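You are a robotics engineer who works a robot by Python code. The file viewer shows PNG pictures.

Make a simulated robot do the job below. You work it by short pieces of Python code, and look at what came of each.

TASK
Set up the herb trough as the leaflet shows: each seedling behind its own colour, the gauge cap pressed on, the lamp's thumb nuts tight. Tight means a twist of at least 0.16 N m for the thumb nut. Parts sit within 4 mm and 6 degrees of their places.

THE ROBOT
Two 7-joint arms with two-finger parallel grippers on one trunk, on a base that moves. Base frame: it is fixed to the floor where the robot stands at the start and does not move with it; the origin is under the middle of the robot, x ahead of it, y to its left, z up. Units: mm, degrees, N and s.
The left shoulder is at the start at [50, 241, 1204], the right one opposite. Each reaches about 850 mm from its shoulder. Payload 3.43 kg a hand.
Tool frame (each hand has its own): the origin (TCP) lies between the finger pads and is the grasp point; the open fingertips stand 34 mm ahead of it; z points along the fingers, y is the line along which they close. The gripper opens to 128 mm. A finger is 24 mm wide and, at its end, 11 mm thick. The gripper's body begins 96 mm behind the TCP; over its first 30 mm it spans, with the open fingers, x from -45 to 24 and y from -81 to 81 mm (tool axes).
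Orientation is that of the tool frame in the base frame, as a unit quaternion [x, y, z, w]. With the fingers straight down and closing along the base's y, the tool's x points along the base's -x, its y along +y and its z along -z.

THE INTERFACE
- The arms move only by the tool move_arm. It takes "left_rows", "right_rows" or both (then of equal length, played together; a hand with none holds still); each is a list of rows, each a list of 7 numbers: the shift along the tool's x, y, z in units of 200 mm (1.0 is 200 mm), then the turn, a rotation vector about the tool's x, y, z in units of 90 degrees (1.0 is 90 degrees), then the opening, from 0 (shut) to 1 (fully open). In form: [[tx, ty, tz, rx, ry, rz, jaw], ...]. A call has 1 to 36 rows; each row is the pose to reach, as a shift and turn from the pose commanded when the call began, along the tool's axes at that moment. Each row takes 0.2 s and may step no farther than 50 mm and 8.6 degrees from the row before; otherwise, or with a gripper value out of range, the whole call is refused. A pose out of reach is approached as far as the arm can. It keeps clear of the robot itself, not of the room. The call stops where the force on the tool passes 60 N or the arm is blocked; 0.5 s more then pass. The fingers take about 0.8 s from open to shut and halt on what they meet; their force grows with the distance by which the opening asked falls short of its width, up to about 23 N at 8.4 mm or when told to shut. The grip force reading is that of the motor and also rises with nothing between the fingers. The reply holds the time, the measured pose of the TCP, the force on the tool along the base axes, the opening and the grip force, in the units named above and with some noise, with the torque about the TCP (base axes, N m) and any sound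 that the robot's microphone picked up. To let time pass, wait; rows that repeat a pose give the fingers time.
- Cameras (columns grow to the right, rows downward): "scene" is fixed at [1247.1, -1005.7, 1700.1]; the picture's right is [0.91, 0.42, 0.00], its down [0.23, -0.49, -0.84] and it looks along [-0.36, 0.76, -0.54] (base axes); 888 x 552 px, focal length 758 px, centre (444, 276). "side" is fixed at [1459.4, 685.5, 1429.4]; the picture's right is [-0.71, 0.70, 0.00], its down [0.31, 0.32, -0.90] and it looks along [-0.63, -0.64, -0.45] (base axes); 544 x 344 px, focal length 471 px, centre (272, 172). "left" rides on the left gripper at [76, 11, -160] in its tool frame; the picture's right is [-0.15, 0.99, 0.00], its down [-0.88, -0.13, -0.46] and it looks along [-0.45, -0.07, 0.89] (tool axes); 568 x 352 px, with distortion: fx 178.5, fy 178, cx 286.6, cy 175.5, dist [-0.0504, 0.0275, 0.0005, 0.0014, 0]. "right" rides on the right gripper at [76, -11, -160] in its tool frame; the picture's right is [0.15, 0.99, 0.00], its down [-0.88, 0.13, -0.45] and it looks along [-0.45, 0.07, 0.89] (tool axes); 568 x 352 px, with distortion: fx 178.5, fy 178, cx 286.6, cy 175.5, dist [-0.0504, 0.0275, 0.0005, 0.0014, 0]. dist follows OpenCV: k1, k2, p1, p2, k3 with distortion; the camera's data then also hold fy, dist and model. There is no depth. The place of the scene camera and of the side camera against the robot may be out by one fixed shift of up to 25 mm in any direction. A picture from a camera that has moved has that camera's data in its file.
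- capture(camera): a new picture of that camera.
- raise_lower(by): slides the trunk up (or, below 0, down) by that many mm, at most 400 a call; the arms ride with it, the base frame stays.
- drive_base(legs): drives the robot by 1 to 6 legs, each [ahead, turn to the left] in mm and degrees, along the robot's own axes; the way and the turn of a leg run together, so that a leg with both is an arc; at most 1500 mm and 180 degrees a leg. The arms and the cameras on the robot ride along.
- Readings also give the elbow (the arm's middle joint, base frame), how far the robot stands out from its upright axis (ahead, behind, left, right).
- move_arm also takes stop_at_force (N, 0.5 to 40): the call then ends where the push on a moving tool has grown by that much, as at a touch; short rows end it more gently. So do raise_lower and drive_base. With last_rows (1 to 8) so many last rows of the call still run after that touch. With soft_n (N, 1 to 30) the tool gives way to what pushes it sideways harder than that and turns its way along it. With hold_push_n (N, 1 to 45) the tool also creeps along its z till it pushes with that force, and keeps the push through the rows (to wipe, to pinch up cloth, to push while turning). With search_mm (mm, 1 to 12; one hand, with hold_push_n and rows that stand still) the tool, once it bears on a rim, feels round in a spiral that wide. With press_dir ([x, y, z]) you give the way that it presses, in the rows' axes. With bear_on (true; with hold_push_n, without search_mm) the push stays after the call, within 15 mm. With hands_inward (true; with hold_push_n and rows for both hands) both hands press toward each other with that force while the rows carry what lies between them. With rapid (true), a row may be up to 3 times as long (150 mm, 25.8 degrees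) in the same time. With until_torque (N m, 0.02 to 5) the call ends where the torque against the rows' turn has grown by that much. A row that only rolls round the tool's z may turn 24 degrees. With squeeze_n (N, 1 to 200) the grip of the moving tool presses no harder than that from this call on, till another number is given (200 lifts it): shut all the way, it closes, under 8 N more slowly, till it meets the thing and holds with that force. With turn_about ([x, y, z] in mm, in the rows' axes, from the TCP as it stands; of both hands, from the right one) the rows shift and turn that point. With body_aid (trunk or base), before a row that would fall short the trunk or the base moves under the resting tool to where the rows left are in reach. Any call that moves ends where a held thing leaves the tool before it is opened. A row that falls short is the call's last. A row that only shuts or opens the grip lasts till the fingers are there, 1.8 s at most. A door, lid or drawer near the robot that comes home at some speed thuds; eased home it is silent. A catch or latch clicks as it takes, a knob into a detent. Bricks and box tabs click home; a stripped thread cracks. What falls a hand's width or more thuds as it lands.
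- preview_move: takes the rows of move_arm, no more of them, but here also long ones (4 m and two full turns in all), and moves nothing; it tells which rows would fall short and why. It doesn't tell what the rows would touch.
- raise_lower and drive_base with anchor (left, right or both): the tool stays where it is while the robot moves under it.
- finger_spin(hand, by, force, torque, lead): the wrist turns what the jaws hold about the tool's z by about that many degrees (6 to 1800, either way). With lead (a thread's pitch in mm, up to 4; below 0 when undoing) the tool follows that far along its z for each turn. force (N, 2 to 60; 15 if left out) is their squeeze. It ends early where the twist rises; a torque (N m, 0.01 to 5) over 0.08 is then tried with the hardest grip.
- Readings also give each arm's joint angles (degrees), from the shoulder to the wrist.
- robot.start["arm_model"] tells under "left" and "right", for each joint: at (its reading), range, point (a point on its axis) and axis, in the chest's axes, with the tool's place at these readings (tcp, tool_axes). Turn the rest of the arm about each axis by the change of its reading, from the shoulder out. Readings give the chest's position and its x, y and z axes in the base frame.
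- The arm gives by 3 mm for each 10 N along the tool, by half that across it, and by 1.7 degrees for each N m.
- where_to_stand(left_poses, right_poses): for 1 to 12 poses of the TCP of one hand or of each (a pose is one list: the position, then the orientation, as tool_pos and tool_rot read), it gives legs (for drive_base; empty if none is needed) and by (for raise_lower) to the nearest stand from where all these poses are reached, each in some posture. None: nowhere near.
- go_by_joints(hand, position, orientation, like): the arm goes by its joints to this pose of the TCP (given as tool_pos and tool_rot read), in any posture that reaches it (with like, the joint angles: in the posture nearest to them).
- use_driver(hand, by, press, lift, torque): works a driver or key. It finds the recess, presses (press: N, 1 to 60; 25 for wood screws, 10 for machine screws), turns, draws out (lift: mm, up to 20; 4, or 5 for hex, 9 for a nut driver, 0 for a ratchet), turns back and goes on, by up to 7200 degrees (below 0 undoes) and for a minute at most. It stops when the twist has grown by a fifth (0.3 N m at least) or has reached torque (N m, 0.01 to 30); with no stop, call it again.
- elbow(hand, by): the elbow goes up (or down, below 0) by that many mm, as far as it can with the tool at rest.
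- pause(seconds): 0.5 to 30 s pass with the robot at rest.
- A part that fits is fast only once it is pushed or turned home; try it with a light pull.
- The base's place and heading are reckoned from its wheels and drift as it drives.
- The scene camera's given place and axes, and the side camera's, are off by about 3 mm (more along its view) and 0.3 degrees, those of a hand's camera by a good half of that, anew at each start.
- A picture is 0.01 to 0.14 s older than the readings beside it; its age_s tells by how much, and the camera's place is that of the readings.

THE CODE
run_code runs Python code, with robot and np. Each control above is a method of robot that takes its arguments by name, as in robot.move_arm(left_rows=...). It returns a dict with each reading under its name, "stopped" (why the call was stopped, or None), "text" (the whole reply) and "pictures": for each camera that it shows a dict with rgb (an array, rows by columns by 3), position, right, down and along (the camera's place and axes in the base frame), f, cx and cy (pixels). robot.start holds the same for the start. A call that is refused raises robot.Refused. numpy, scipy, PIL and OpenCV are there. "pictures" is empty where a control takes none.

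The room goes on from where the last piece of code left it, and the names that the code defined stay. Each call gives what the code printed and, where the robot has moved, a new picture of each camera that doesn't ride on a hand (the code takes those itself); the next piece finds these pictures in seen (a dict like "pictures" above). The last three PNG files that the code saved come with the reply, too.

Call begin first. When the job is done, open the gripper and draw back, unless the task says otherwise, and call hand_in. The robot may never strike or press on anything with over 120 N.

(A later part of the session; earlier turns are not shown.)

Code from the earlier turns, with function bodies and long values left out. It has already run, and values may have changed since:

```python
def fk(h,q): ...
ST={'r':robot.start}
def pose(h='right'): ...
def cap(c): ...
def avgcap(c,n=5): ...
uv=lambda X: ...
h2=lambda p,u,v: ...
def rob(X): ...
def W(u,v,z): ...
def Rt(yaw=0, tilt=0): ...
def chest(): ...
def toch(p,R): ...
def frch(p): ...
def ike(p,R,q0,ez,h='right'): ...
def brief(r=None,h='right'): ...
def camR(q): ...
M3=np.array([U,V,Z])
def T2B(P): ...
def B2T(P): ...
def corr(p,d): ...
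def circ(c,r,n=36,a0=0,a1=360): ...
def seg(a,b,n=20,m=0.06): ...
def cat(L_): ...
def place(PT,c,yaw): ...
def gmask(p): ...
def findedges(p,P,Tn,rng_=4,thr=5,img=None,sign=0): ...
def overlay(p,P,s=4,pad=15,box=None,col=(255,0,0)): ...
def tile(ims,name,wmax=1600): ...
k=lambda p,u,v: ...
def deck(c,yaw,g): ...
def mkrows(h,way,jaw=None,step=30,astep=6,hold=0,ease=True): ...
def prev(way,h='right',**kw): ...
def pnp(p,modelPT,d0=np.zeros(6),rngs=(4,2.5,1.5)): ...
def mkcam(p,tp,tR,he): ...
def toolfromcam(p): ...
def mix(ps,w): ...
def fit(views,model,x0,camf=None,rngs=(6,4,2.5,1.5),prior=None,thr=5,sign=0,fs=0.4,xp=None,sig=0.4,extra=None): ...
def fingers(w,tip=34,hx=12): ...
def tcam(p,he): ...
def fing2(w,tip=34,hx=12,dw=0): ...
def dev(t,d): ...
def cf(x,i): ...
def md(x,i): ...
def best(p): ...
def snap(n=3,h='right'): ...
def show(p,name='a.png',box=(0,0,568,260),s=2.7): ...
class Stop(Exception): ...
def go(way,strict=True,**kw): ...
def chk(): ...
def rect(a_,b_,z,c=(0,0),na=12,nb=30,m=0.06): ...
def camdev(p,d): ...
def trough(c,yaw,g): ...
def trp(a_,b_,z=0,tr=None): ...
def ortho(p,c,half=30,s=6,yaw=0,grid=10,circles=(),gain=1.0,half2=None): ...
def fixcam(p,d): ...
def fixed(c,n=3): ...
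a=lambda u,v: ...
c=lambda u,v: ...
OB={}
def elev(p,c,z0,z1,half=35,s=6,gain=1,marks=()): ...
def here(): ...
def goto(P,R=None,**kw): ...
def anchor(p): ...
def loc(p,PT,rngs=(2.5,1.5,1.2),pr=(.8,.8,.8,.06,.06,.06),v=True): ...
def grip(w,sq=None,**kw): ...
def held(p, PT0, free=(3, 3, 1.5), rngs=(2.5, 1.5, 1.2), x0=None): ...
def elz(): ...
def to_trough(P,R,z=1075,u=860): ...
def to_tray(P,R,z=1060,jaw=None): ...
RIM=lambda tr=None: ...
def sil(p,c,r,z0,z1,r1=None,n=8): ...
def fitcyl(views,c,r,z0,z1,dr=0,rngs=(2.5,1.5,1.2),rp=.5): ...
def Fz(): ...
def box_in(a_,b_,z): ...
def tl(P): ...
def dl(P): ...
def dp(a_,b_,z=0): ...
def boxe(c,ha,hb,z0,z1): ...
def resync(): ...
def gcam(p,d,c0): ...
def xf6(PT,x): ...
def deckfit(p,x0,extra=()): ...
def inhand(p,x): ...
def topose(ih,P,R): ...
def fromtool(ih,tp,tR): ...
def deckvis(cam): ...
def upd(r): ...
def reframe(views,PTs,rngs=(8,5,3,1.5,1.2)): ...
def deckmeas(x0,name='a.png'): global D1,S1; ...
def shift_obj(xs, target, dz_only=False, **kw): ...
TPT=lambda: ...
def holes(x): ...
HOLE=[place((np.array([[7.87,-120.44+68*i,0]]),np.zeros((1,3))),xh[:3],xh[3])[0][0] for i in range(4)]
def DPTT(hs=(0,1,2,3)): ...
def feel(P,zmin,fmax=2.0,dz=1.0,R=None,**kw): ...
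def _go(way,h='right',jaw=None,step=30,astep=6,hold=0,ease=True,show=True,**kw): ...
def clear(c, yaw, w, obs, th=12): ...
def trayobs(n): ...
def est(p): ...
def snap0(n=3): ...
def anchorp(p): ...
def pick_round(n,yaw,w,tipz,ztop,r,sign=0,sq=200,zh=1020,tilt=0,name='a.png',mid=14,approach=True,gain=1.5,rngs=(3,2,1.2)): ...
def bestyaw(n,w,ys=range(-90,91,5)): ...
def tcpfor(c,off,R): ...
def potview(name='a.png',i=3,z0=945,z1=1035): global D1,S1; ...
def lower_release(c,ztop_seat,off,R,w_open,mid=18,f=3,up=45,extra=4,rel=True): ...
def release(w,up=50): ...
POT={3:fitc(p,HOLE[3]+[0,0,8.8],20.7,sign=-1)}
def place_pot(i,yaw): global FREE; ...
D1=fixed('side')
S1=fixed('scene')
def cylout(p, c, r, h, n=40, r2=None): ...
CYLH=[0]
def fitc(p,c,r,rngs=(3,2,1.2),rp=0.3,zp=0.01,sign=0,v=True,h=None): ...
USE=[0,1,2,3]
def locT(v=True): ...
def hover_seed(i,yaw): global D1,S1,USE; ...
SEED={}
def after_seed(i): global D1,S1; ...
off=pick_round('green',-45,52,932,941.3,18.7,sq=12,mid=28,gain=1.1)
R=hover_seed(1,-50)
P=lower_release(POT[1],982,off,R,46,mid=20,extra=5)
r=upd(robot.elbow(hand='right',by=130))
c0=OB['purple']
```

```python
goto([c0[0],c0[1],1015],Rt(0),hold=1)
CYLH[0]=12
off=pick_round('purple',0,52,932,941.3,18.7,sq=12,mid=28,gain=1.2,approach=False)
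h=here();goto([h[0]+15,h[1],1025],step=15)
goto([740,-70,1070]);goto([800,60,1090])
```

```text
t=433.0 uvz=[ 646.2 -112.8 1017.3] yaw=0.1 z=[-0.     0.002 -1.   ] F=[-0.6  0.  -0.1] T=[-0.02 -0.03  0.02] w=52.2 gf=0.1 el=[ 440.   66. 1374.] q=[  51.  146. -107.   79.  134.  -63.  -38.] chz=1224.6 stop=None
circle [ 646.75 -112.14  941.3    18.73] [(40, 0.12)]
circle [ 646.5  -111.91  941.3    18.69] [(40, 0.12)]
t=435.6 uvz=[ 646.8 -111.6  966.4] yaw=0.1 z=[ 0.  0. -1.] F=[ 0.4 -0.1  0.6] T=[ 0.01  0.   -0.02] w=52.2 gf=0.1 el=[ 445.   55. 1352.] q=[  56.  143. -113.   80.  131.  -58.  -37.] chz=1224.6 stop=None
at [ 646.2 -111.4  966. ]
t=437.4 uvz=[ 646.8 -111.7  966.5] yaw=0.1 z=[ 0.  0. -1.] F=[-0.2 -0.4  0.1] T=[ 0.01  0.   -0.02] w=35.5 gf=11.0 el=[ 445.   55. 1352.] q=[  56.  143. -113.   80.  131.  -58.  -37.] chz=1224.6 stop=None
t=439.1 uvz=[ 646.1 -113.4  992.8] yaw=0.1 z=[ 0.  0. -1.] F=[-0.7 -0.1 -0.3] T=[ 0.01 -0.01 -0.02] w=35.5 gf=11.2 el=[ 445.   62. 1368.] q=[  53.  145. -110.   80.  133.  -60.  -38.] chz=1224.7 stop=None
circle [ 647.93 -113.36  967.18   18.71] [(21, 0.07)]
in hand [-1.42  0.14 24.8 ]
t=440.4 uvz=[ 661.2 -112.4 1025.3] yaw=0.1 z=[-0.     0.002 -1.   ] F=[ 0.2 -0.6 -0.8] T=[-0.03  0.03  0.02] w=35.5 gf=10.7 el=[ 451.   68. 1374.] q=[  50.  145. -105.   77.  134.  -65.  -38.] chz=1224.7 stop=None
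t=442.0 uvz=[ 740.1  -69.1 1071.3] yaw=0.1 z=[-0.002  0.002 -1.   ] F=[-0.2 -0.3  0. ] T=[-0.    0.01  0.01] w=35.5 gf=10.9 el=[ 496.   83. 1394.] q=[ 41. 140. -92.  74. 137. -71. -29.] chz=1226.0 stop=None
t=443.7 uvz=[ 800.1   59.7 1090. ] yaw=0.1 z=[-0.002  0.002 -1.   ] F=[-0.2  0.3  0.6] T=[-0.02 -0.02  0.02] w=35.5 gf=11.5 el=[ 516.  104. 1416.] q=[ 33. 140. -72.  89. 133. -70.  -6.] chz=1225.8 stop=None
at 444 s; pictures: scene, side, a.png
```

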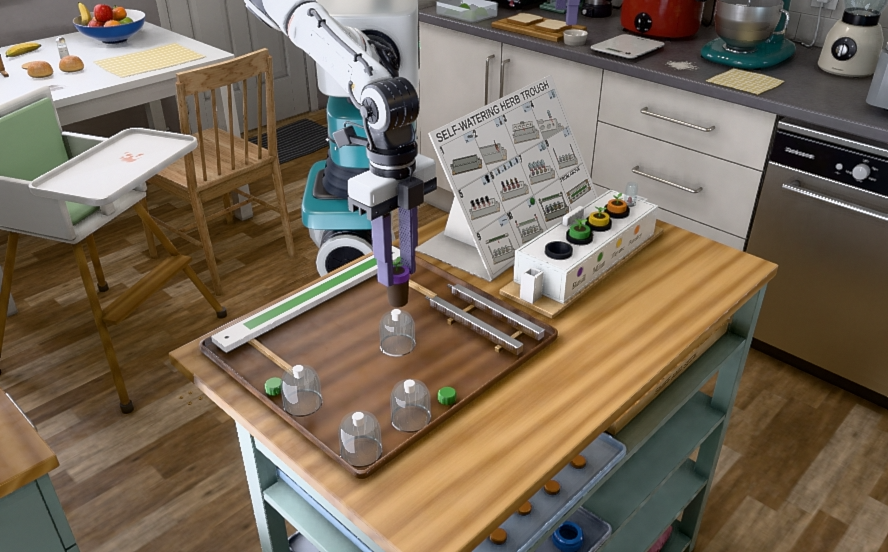

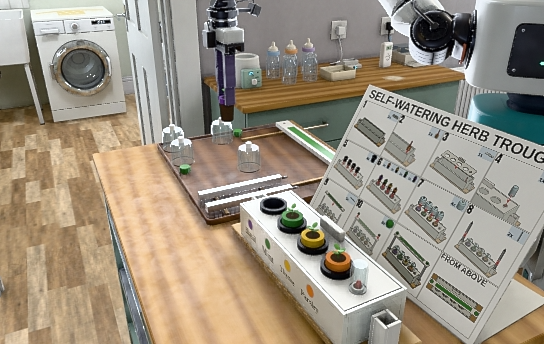

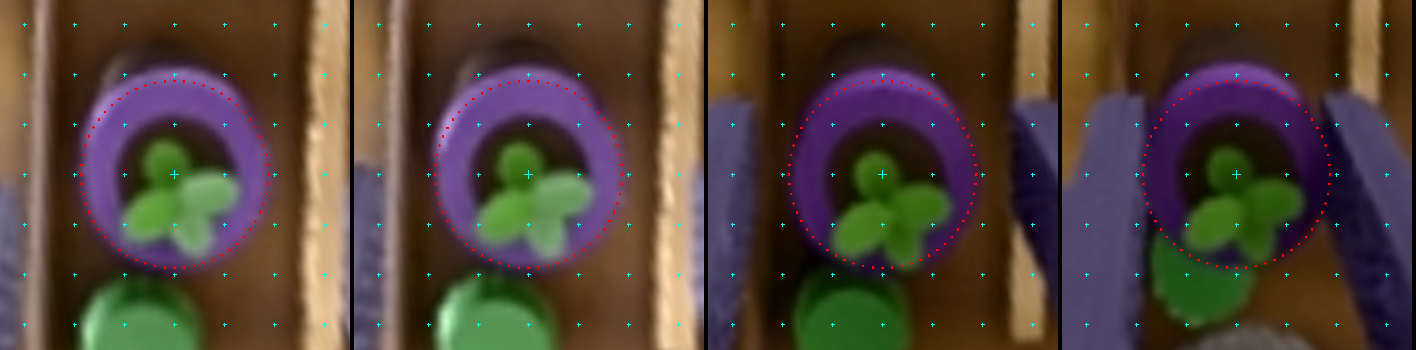

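```python
r=upd(robot.elbow(hand='right',by=-160));brief(r)
R=hover_seed(0,55)
P=lower_release(POT[0],981.5,off,R,46,mid=20,extra=5)
assert abs(here()[2]-P[2])<2.2
after_seed(0)
```

```text
t=445.5 uvz=[ 799.8   59.5 1090.7] yaw=0.1 z=[ 0.  0. -1.] F=[-0.1  0.2  0.1] T=[0.   0.   0.02] w=35.5 gf=10.4 el=[ 508.   36. 1257.] q=[  81.  128.  -70.   89.   95. -103.    8.] chz=1225.8 stop=None
t=449.7 uvz=[ 849.3  413.4 1059.6] yaw=55.1 z=[ 0.007  0.    -1.   ] F=[ 0.3  0.3 -0.1] T=[-0.01  0.01 -0.01] w=35.5 gf=11.2 el=[ 702.  162. 1213.] q=[  64.   83.  -48.  102.   90. -106.    8.] chz=1227.4 stop=None
loc [-0.26 -0.77 -0.49 -0.01  0.    0.01] [(80, 0.12)]
cyl [850.34 413.53  15.46] [(16, 0.05), (16, 0.12)]
foot vs collar [-0.3 -0.5]
loc [-0.73 -0.2  -0.68 -0.    0.01 -0.  ] [(72, 0.11)]
err [ 0.2 -0.2 18.7]
t=454.4 uvz=[ 852.6  412.3 1006.2] yaw=55.1 z=[ 0.006  0.002 -1.   ] F=[ 0.2  0.3 -0.2] T=[ 0.02  0.02 -0.01] w=35.5 gf=10.3 el=[ 696.  158. 1212.] q=[ 57.  84. -51. 103.  88. -96.   8.] chz=1227.3 stop=stopped in row 12 (right hand): the force on the tool changed by as much as was asked; the commanded pose now lies on the row's line, as far along as the tool got
   > stopped in row 12 (right hand): the force on the tool changed by as much as was asked; the commanded pose now lies on the row's line, as far along as the tool got
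loc [-0.2  -0.75 -0.83 -0.    0.   -0.  ] [(65, 0.13)]
stop err [ 0.8 -0.8 -0.8] F [ 0.2  0.3 -0.2]
loc [-0.12 -0.74 -1.05 -0.01  0.    0.01] [(88, 0.11)]
circle [852.27 413.45 982.    18.28] [(34, 0.17)]
vs pot [ 0.2 -0.4]
at 457 s; pictures: scene, side, c.png, b.png
```

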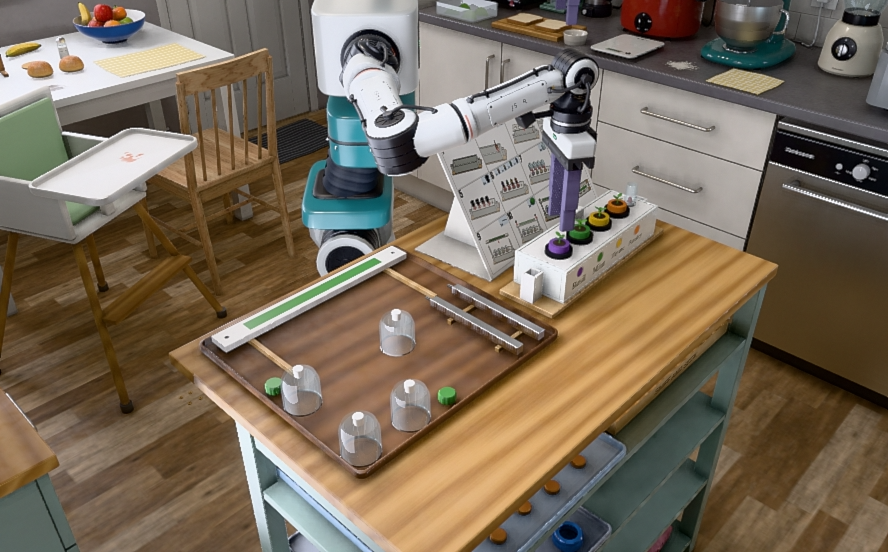

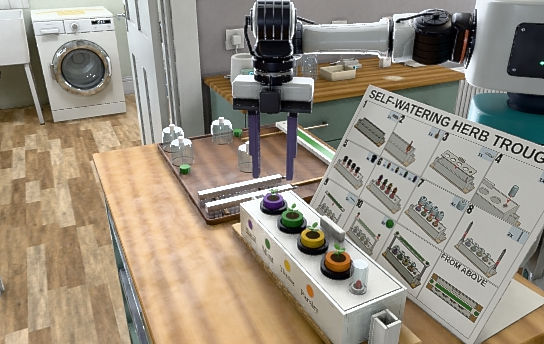

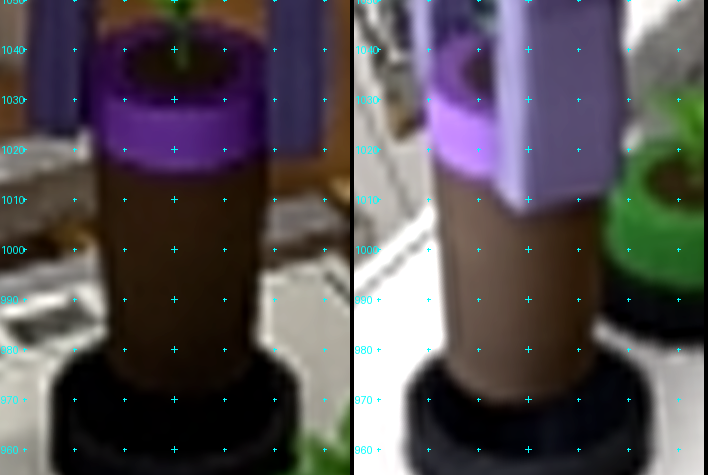

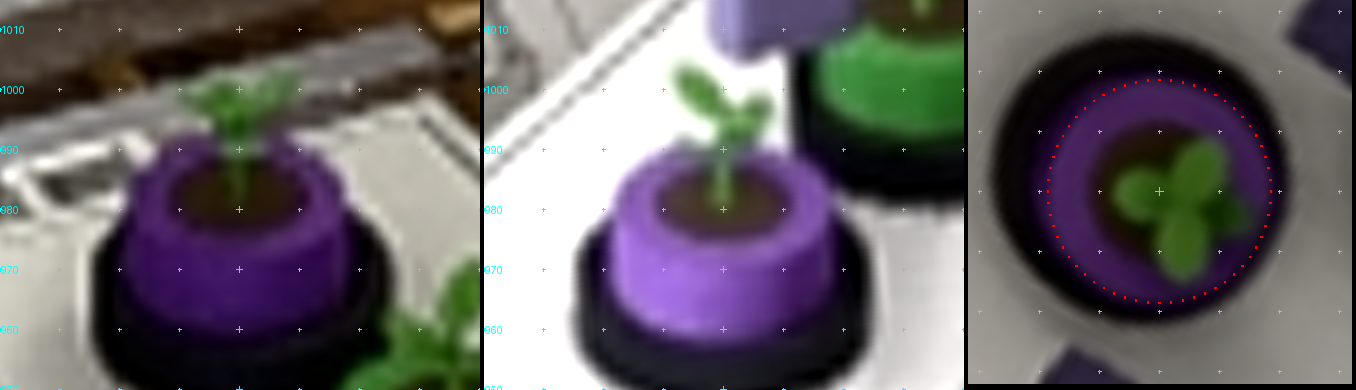

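```python
CYLH[0]=13
off=pick_round('dome4',0,36,941.5,953,7.8,sign=1,sq=15,mid=12,gain=1.0,rngs=(2.5,1.5,1.2))
def hover_dome(i,yaw,R=None):
    global USE,D1,S1
    USE=list(range(i));R=Rt(yaw) if R is None else R;c=np.r_[DC_[i],1008+68]
    to_trough(tcpfor(c,off,R),R,z=1115)
    p=locT();pred=here()+(M3@R)@off;D1=fixed('side');S1=fixed('scene');print('knob',pred.round(1))
    zb=pred[2]-68
    x=fitcyl([D1,S1],pred,30,zb+3,zb+22);print('foot vs knob',(x[:2]-pred[:2]).round(1))
    tile([elev(q,pred,zb-50,zb+75,42,5,1.0) for q in(D1,S1)]+[ortho(p,np.r_[pred[:2],zb],40,6,circles=(30,))],'c.png');return R,x[:2]-pred[:2]
DC_=[(HOLE[i][:2]+POT[i][:2])/2 for i in range(4)]
R,dd=hover_dome(3,0)
```

```text
t=462.2 uvz=[ 758.9   94.  1021.4] yaw=0.1 z=[-0.004 -0.003 -1.   ] F=[-0.1 -0.6  0.9] T=[-0.02 -0.01  0.  ] w=36.2 gf=0.0 el=[ 467.   41. 1306.] q=[ 68. 137. -81. 106. 104. -80.  14.] chz=1224.1 stop=None
circle [759.78  91.85 953.     7.38] [(40, 0.1)]
circle [760.3   92.26 953.     7.26] [(40, 0.07)]
t=464.4 uvz=[762.7  91.1 976. ] yaw=0.1 z=[-0.004 -0.003 -1.   ] F=[ 0.1 -0.1  0.7] T=[0.01 0.   0.03] w=36.2 gf=0.0 el=[ 478.   41. 1300.] q=[ 69. 135. -89. 105. 101. -73.  14.] chz=1224.0 stop=None
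at [762.8  91.9 975.6]
t=466.2 uvz=[762.6  91.1 976. ] yaw=0.1 z=[-0.003 -0.005 -1.   ] F=[ 0.2  0.9 -0.3] T=[ 0.04 -0.04 -0.04] w=14.1 gf=12.5 el=[ 478.   41. 1300.] q=[ 69. 135. -89. 105. 101. -73.  14.] chz=1224.0 stop=None
t=467.7 uvz=[ 762.8   92.  1000.9] yaw=0.1 z=[-0.003 -0.005 -1.   ] F=[ 0.2  0.5 -0.8] T=[ 0.   -0.04  0.  ] w=14.1 gf=12.4 el=[ 474.   44. 1303.] q=[ 68. 136. -85. 105. 103. -76.  14.] chz=1224.0 stop=None
circle [761.85  92.1  978.83   7.79] [(6, 0.04)]
in hand [ 1.38  0.25 22.65]
t=477.7 uvz=[ 848.9  618.7 1097.2] yaw=0.1 z=[ 0.    -0.002 -1.   ] F=[-0.3  0.5 -0.8] T=[-0.   -0.03 -0.02] w=14.1 gf=11.9 el=[ 741.  340. 1330.] q=[ 117.   46. -115.   77.  109.  -90.   72.] chz=1230.3 stop=None
loc [ 0.48  0.64 -0.9  -0.01 -0.   -0.01] [(205, 0.18)]
knob [ 848.6  620.  1073.6]
cyl [847.15 619.62  29.85] [(15, 0.16), (9, 0.12)]
foot vs knob [-1.4 -0.3]
at 478 s; pictures: scene, side, a.png, c.png
```

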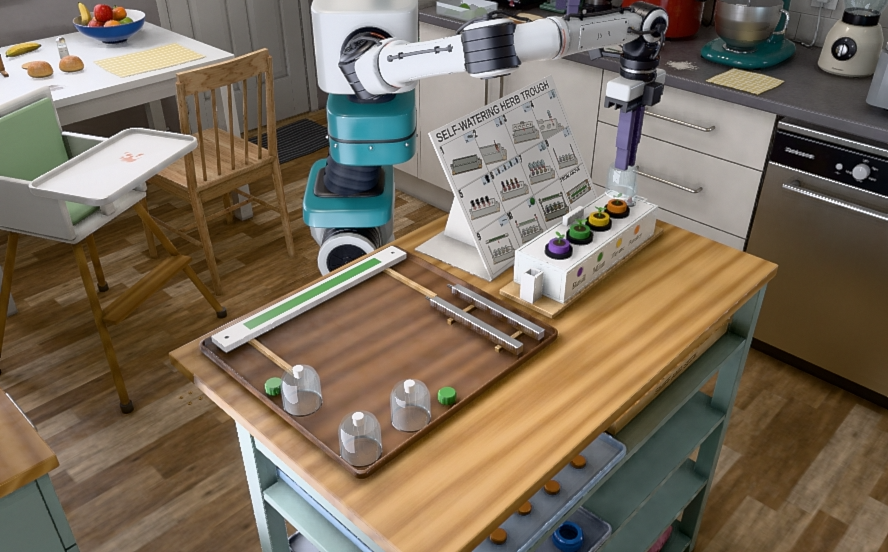

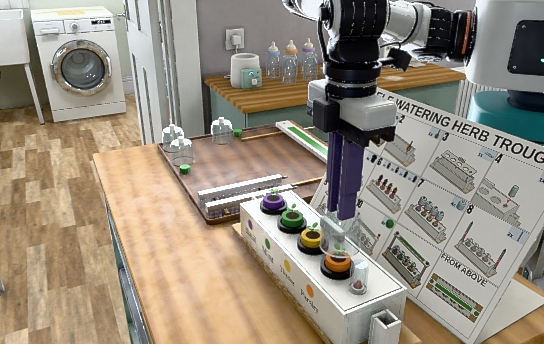

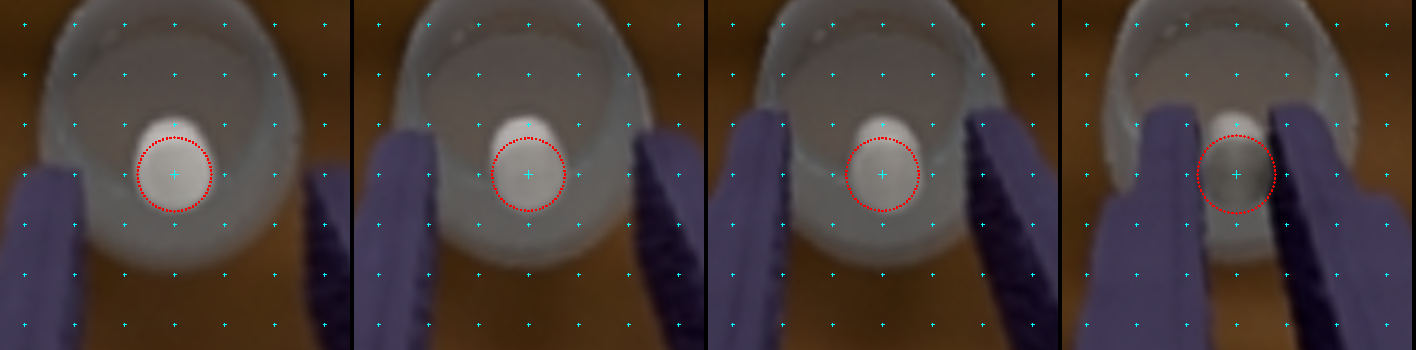

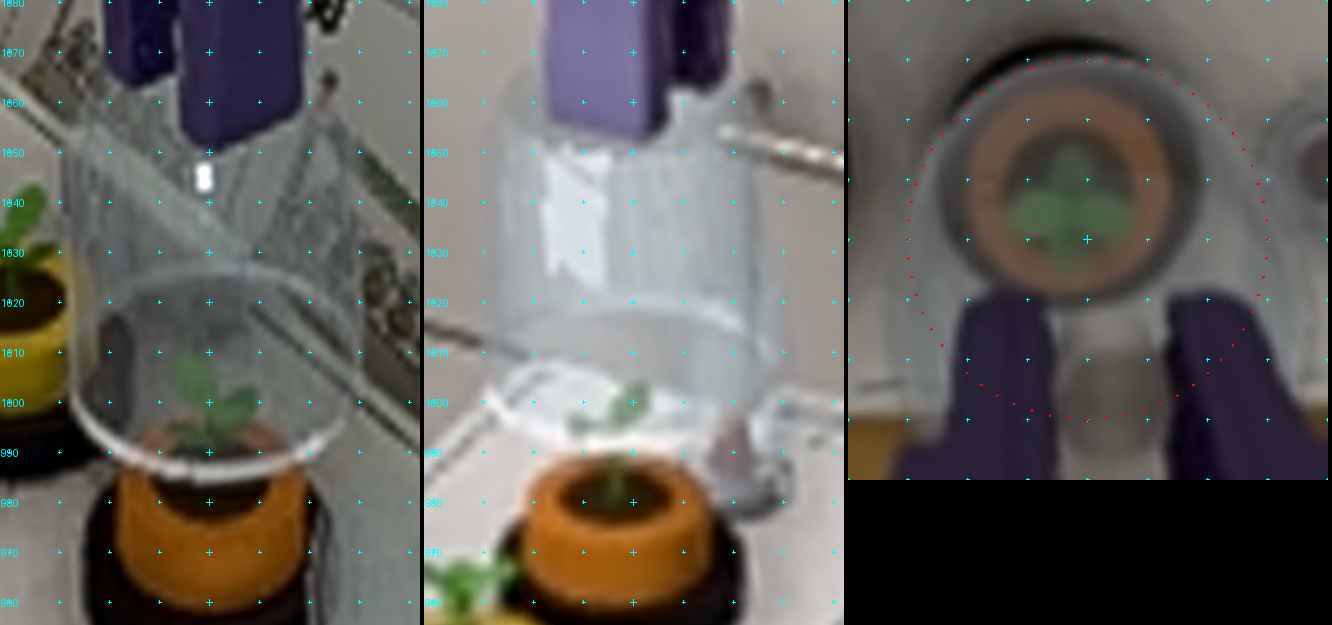

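```python
off=off+(M3@R).T@np.r_[dd*0.9,0];print(off)
def set_dome(i,R):
    global USE
    P=tcpfor(np.r_[DC_[i],960.6+68],off,R)
    goto(P+[0,0,28],R,hold=1,step=8,show=False);p=locT();print('err',(here()-P).round(1))
    lower_release(DC_[i],960.6+68,off,R,30,mid=12,extra=5)
    assert here()[2]-P[2]<2.2
def after_dome(i):
    global D1,S1
    release(32,up=45);p=locT();CYLH[0]=13;x=fitc(p,np.r_[DC_[i],1028.6],7.25,sign=1,rngs=(2.5,1.5,1.2));print('knob vs target',(x[:2]-DC_[i]).round(1))
    D1=fixed('side');S1=fixed('scene');tile([elev(q,DC_[i],935,1040,42,5,1.0) for q in(D1,S1)]+[ortho(p,np.r_[DC_[i],960.6],42,6,circles=(30,))],'b.png')
set_dome(3,R);after_dome(3)
```

```text
[ 2.65868867 -0.06097897 22.65144754]
loc [ 0.28  0.29 -0.48 -0.02 -0.    0.  ] [(203, 0.13)]
err [ 0.6 -2.  29.2]
loc [ 0.42  0.51 -0.6  -0.03 -0.   -0.02] [(205, 0.16)]
err [-0.   0.6 12.2]
t=481.4 uvz=[ 850.   618.6 1062.1] yaw=0.1 z=[ 0.002 -0.002 -1.   ] F=[-0.2  0.3 -1.1] T=[ 0.01 -0.02  0.  ] w=14.1 gf=12.4 el=[ 747.  338. 1315.] q=[ 114.   47. -115.   79.  107.  -86.   73.] chz=1230.2 stop=stopped in row 4 (right hand): the force on the tool changed by as much as was asked; the commanded pose now lies on the row's line, as far along as the tool got
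   > stopped in row 4 (right hand): the force on the tool changed by as much as was asked; the commanded pose now lies on the row's line, as far along as the tool got
loc [ 0.3   0.82 -0.98 -0.02  0.   -0.  ] [(205, 0.15)]
stop err [-0.1  0.6 10.5] F [-0.2  0.3 -1.1]
Traceback (most recent call last):
  File "code72", line 13, in <module>
    set_dome(3,R);after_dome(3)
    ~~~~~~~~^^^^^
  File "code72", line 8, in set_dome
    assert here()[2]-P[2]<2.2
           ^^^^^^^^^^^^^^^^^^
AssertionError
at 481 s; pictures: scene, side
```

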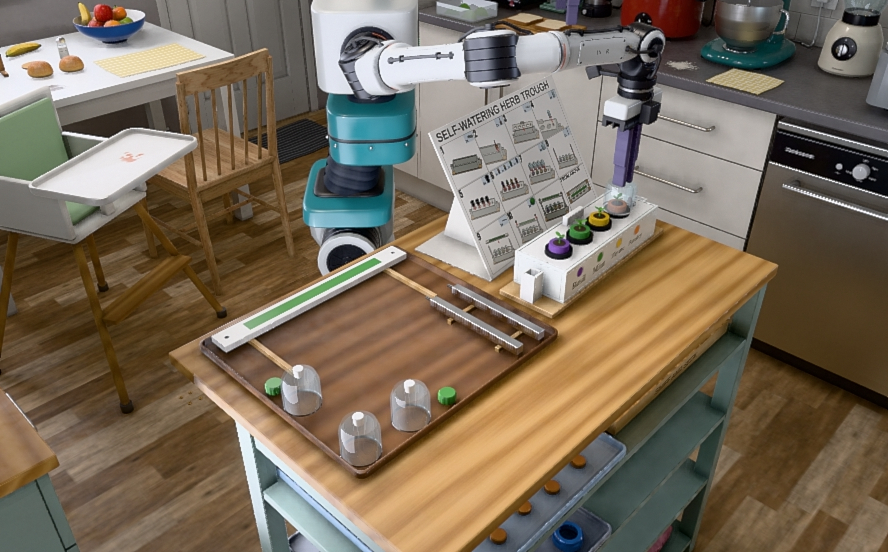

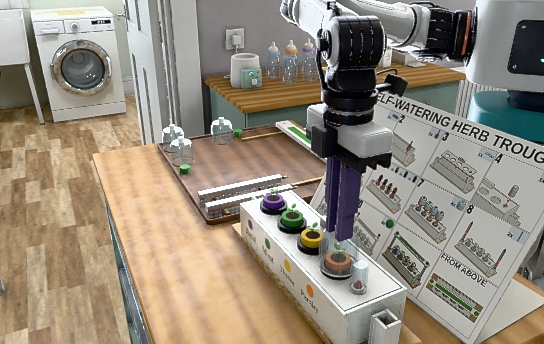

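```python
D1=fixed('side',6);S1=fixed('scene',6);p=locT()
tile([elev(q,POT[3],935,1045,42,8,1.1) for q in(D1,S1)]+[ortho(p,np.r_[POT[3][:2],970],40,9,circles=(25.5,30),gain=1.5)],'b.png',1400)
```

```text
loc [ 0.3   0.81 -0.99 -0.02  0.   -0.  ] [(206, 0.15)]
at 481 s; pictures: b.png
```

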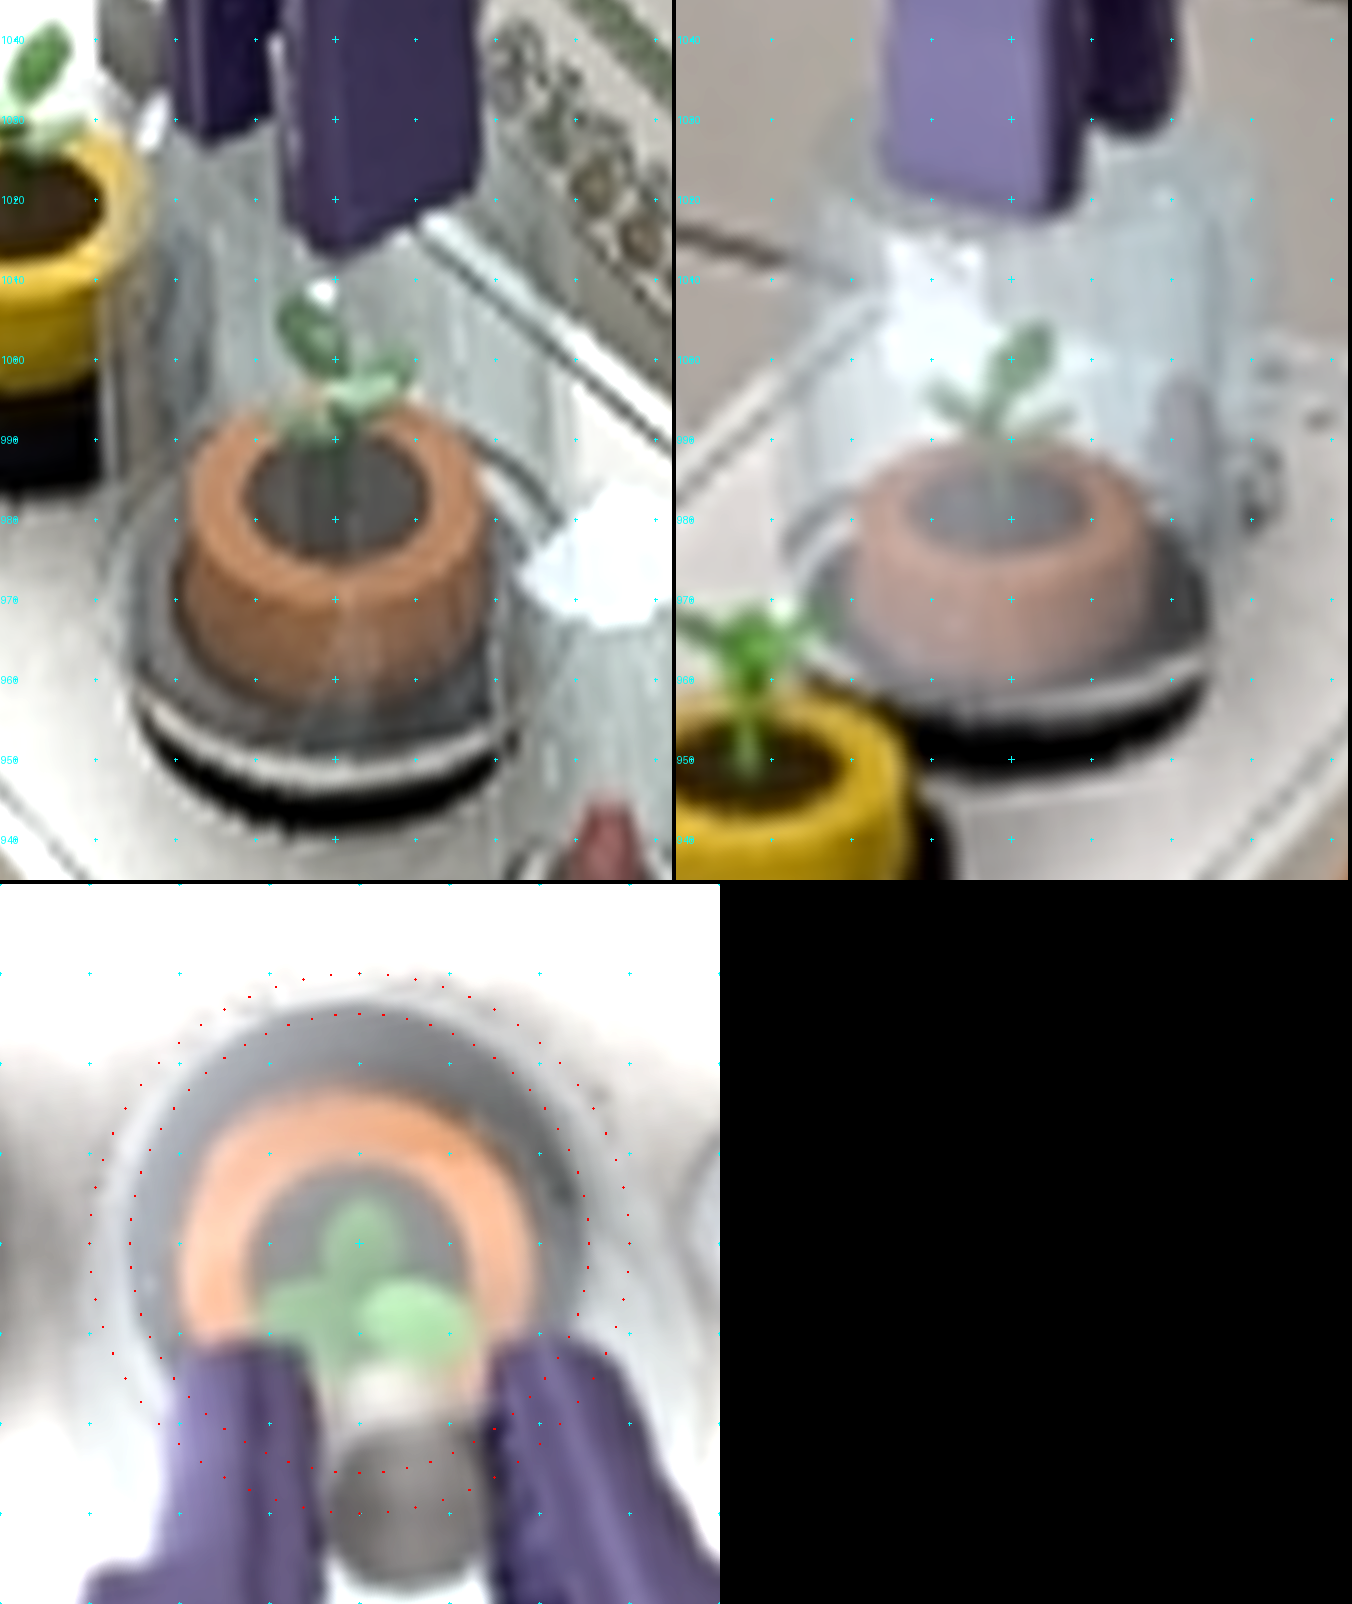

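```python
h=here();goto(h+[0,0,6],R,hold=1,show=False);goto(h+[-1.3,-2.4,4],R,hold=2)
D1=fixed('side',6);S1=fixed('scene',6);p=locT();print(here())
zb=here()[2]-off[2]-68
tile([elev(q,POT[3],935,1000,42,9,1.1) for q in(D1,S1)]+[ortho(p,np.r_[POT[3][:2],zb],40,9,circles=(30,),gain=1.1)],'b.png',1550)
```

```text
t=482.5 uvz=[ 848.3  614.8 1066.7] yaw=0.1 z=[ 0.002 -0.002 -1.   ] F=[ 0.3 -0.1 -0.3] T=[ 0.03 -0.01  0.  ] w=14.1 gf=12.6 el=[ 744.  332. 1315.] q=[ 114.   48. -115.   80.  107.  -87.   73.] chz=1230.3 stop=None
loc [ 0.56  0.7  -0.79 -0.02 -0.01 -0.01] [(199, 0.14)]
[ 848.68240849  616.92586365 1065.94090738]
at 483 s; pictures: scene, side, b.png
```

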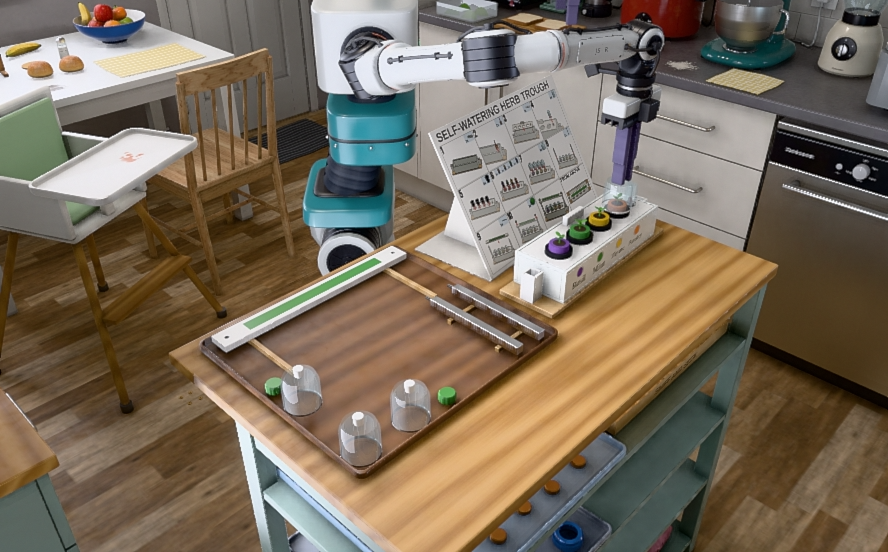

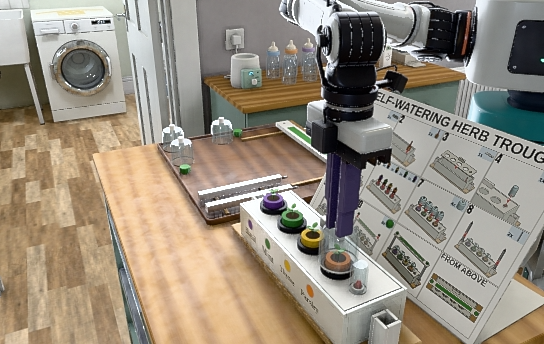

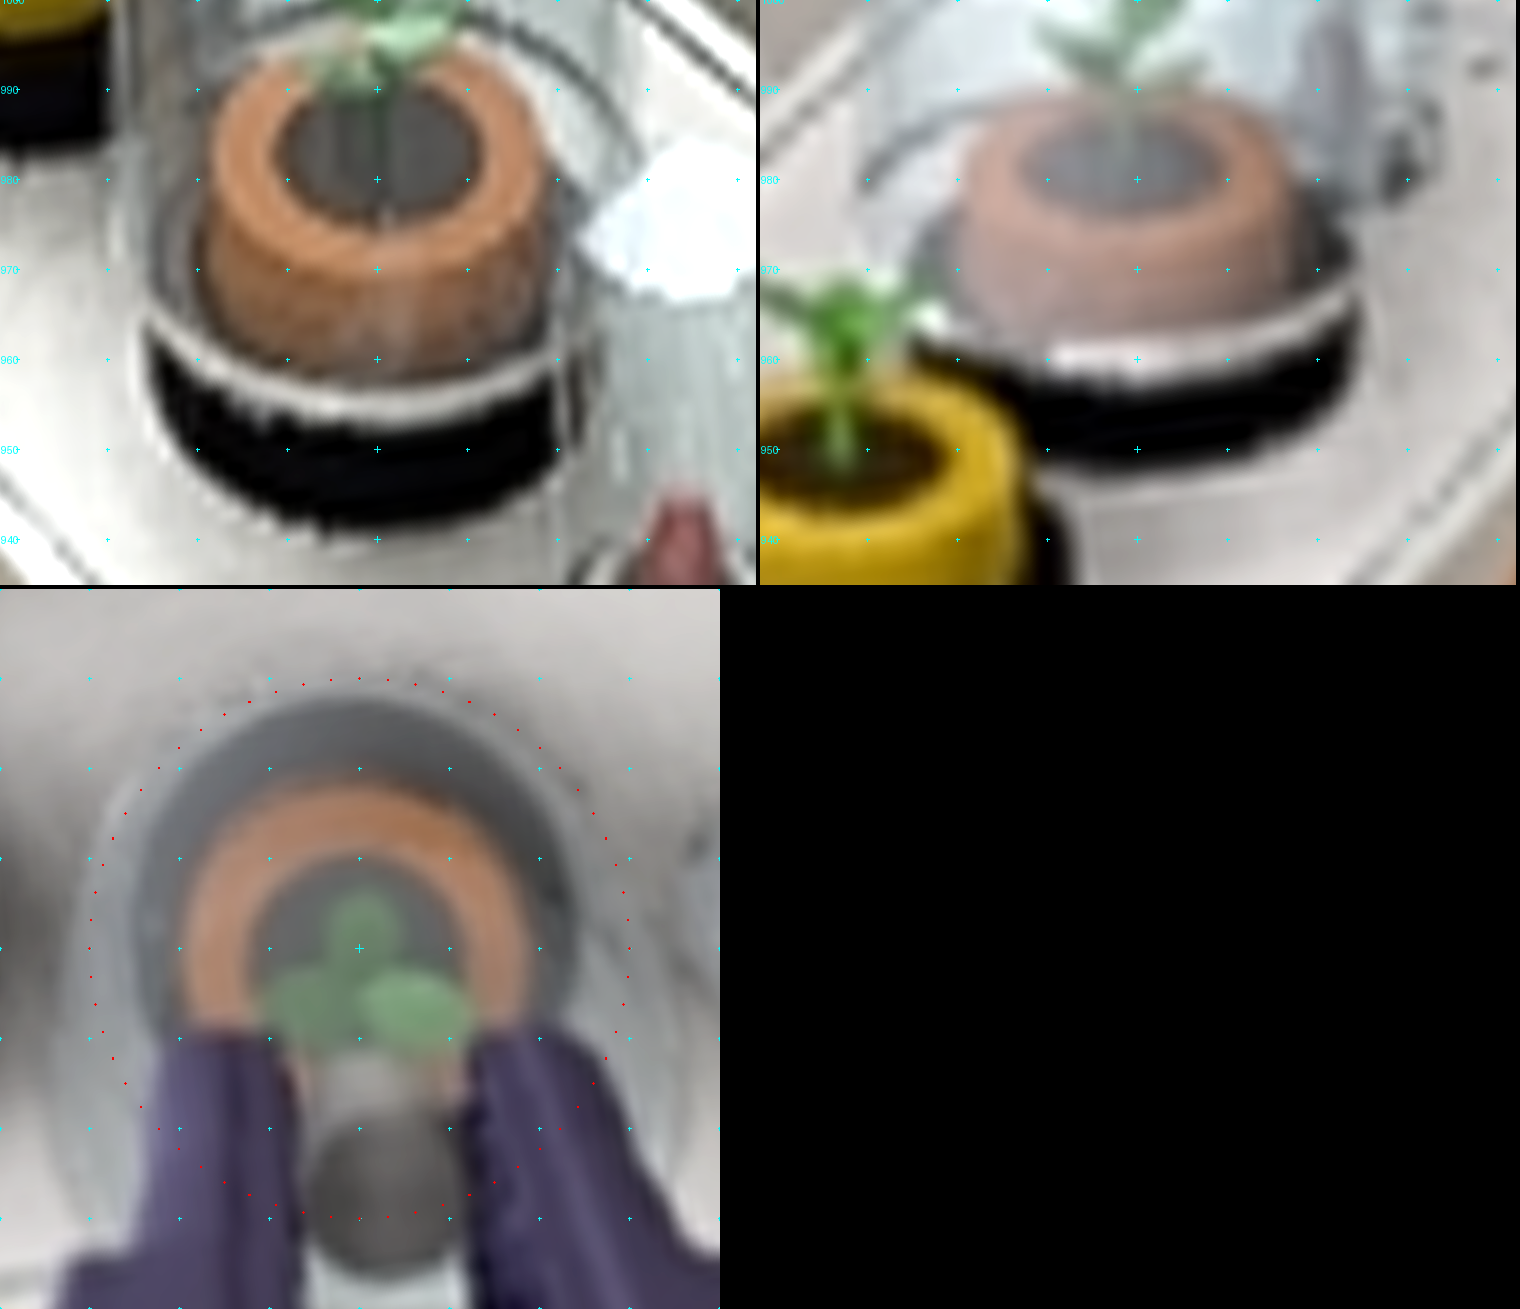

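```python
h=here();r=goto([h[0]+0.3,h[1],1046],R,stop_at_force=3,step=2,ease=False)
p=locT();print(here(),here()[2]-off[2]-68)
D1=fixed('side',4);S1=fixed('scene',4)
tile([elev(q,POT[3],930,1000,42,8,1.1) for q in(D1,S1)],'b.png',1550)
```

```text
t=483.9 uvz=[ 848.9  616.1 1061.2] yaw=0.1 z=[ 0.002 -0.002 -1.   ] F=[-0.3  0.   0.4] T=[-0.02 -0.02  0.  ] w=14.1 gf=12.5 el=[ 744.  336. 1312.] q=[ 114.   48. -115.   80.  107.  -86.   74.] chz=1230.2 stop=stopped in row 4 (right hand): the force on the tool changed by as much as was asked; the commanded pose now lies on the row's line, as far along as the tool got
   > stopped in row 4 (right hand): the force on the tool changed by as much as was asked; the commanded pose now lies on the row's line, as far along as the tool got
loc [ 0.19  0.78 -0.37 -0.02  0.   -0.01] [(202, 0.15)]
[ 848.81759596  617.05348398 1061.69645449] 971.0450069552505
at 484 s; pictures: scene, side, b.png
```

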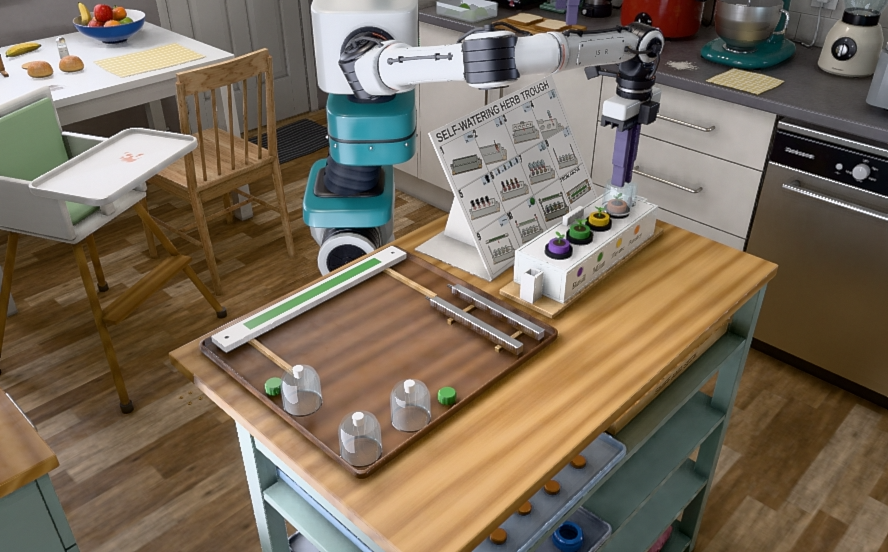

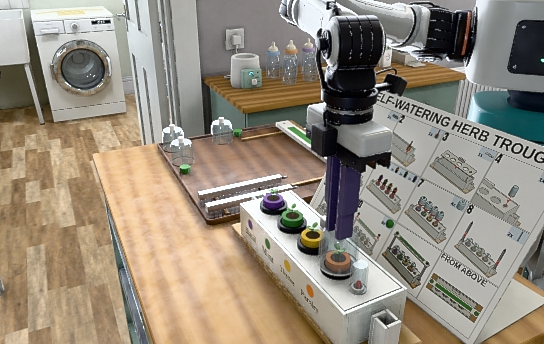

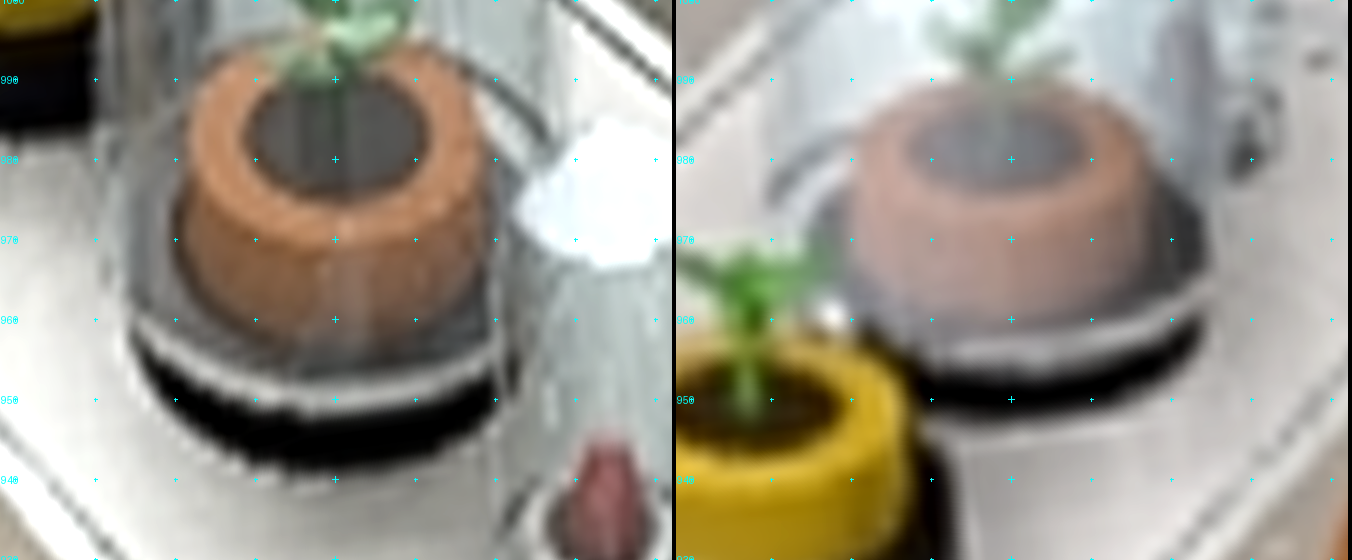

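```python
def meanF(t=1.0):
    r=upd(robot.pause(seconds=t));return B2T(r['right_ft_force']),B2T(r['right_torque'])
def meanFT(n=4):
    L_=[meanF(0.5) for _ in range(n)];return np.mean([x[0] for x in L_],0),np.mean([x[1] for x in L_],0)
grip(0,200)
h=here();goto(h+[0,0,3],R,hold=1,show=False);F0,T0=meanFT();print(F0.round(2),T0.round(3))
for dz in(-1,-2,-3):
    goto(h+[0,0,dz],R,hold=1,show=False);F,T_=meanFT();F-=F0;T_-=T0
    # contact 91 mm below the TCP
    cu=(-T_[1]-0.091*F[0])/F[2]*1000;cv=(T_[0]-0.091*F[1])/F[2]*1000
    print(dz,uv(ST['r']['right_tool_pos']),F.round(2),T_.round(3),'contact at',round(cu),round(cv))
    if F[2]>4.5: break
goto(h+[0,0,3],R,hold=1)
```

```text
t=484.5 uvz=[ 848.7  616.1 1061.2] yaw=0.1 z=[ 0.002 -0.002 -1.   ] F=[ 1.   0.3 -0.3] T=[ 0.01  0.   -0.01] w=14.1 gf=23.1 el=[ 744.  336. 1312.] q=[ 114.   48. -115.   80.  107.  -86.   74.] chz=1230.3 stop=None
[ 0.48  0.21 -0.07] [ 0.007 -0.006  0.012]
-1 [ 848.4  616.5 1061.9] [-0.57 -0.6   2.6 ] [ 0.02  -0.02  -0.005] contact at 27 29
-2 [ 848.8  616.  1062.8] [-0.33 -0.35  2.4 ] [ 0.026 -0.023 -0.02 ] contact at 22 24
-3 [ 848.2  617.6 1061.1] [-0.12  0.2  -0.1 ] [ 0.018  0.009 -0.01 ] contact at -21 -2
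t=495.4 uvz=[ 849.1  617.4 1066. ] yaw=0.2 z=[ 0.    -0.002 -1.   ] F=[ 0.2 -0.  -1.1] T=[-0.03  0.    0.02] w=14.1 gf=22.6 el=[ 744.  334. 1312.] q=[ 114.   48. -114.   80.  107.  -87.   74.] chz=1230.3 stop=None
at 495 s; pictures: scene, side
```

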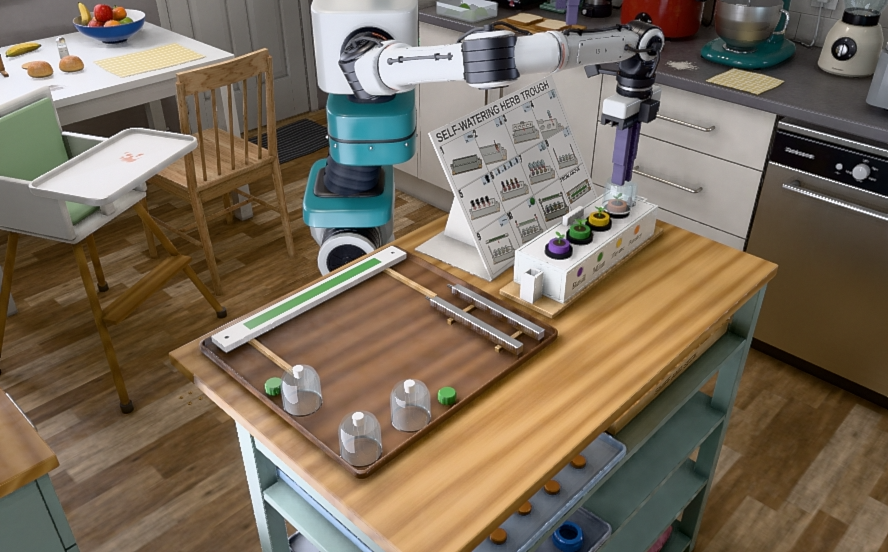

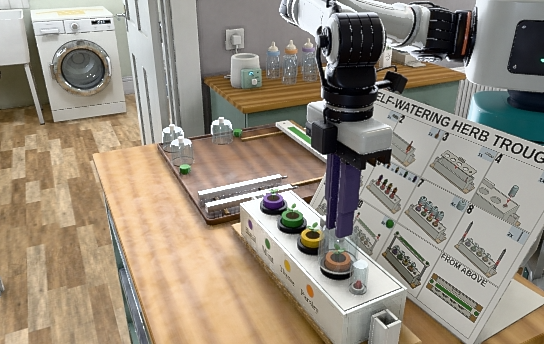

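```python
h=here();print(h)
r=goto([h[0]+0.3,h[1]+0.8,1046],R,stop_at_force=4,step=2,ease=False)
p=locT();print(here(),here()[2]-off[2]-68)
D1=fixed('side',4);S1=fixed('scene',4)
tile([elev(q,POT[3],930,1000,42,8,1.1) for q in(D1,S1)],'b.png',1550)
```

```text
[ 848.81759596  617.05348398 1064.69645449]
t=497.9 uvz=[ 848.5  615.8 1052.2] yaw=0.2 z=[ 0.002  0.    -1.   ] F=[ 0.3  1.  -0.2] T=[-0.01 -0.03  0.01] w=14.1 gf=23.5 el=[ 747.  335. 1307.] q=[ 112.   48. -114.   80.  106.  -86.   74.] chz=1230.2 stop=stopped in row 10 (right hand): the force on the tool changed by as much as was asked; the commanded pose now lies on the row's line, as far along as the tool got
   > stopped in row 10 (right hand): the force on the tool changed by as much as was asked; the commanded pose now lies on the row's line, as far along as the tool got
loc [ 0.08  0.63 -0.25 -0.03  0.   -0.03] [(200, 0.15)]
[ 849.00473955  617.34476117 1051.82822961] 961.1767820752505
at 498 s; pictures: scene, side, b.png
```

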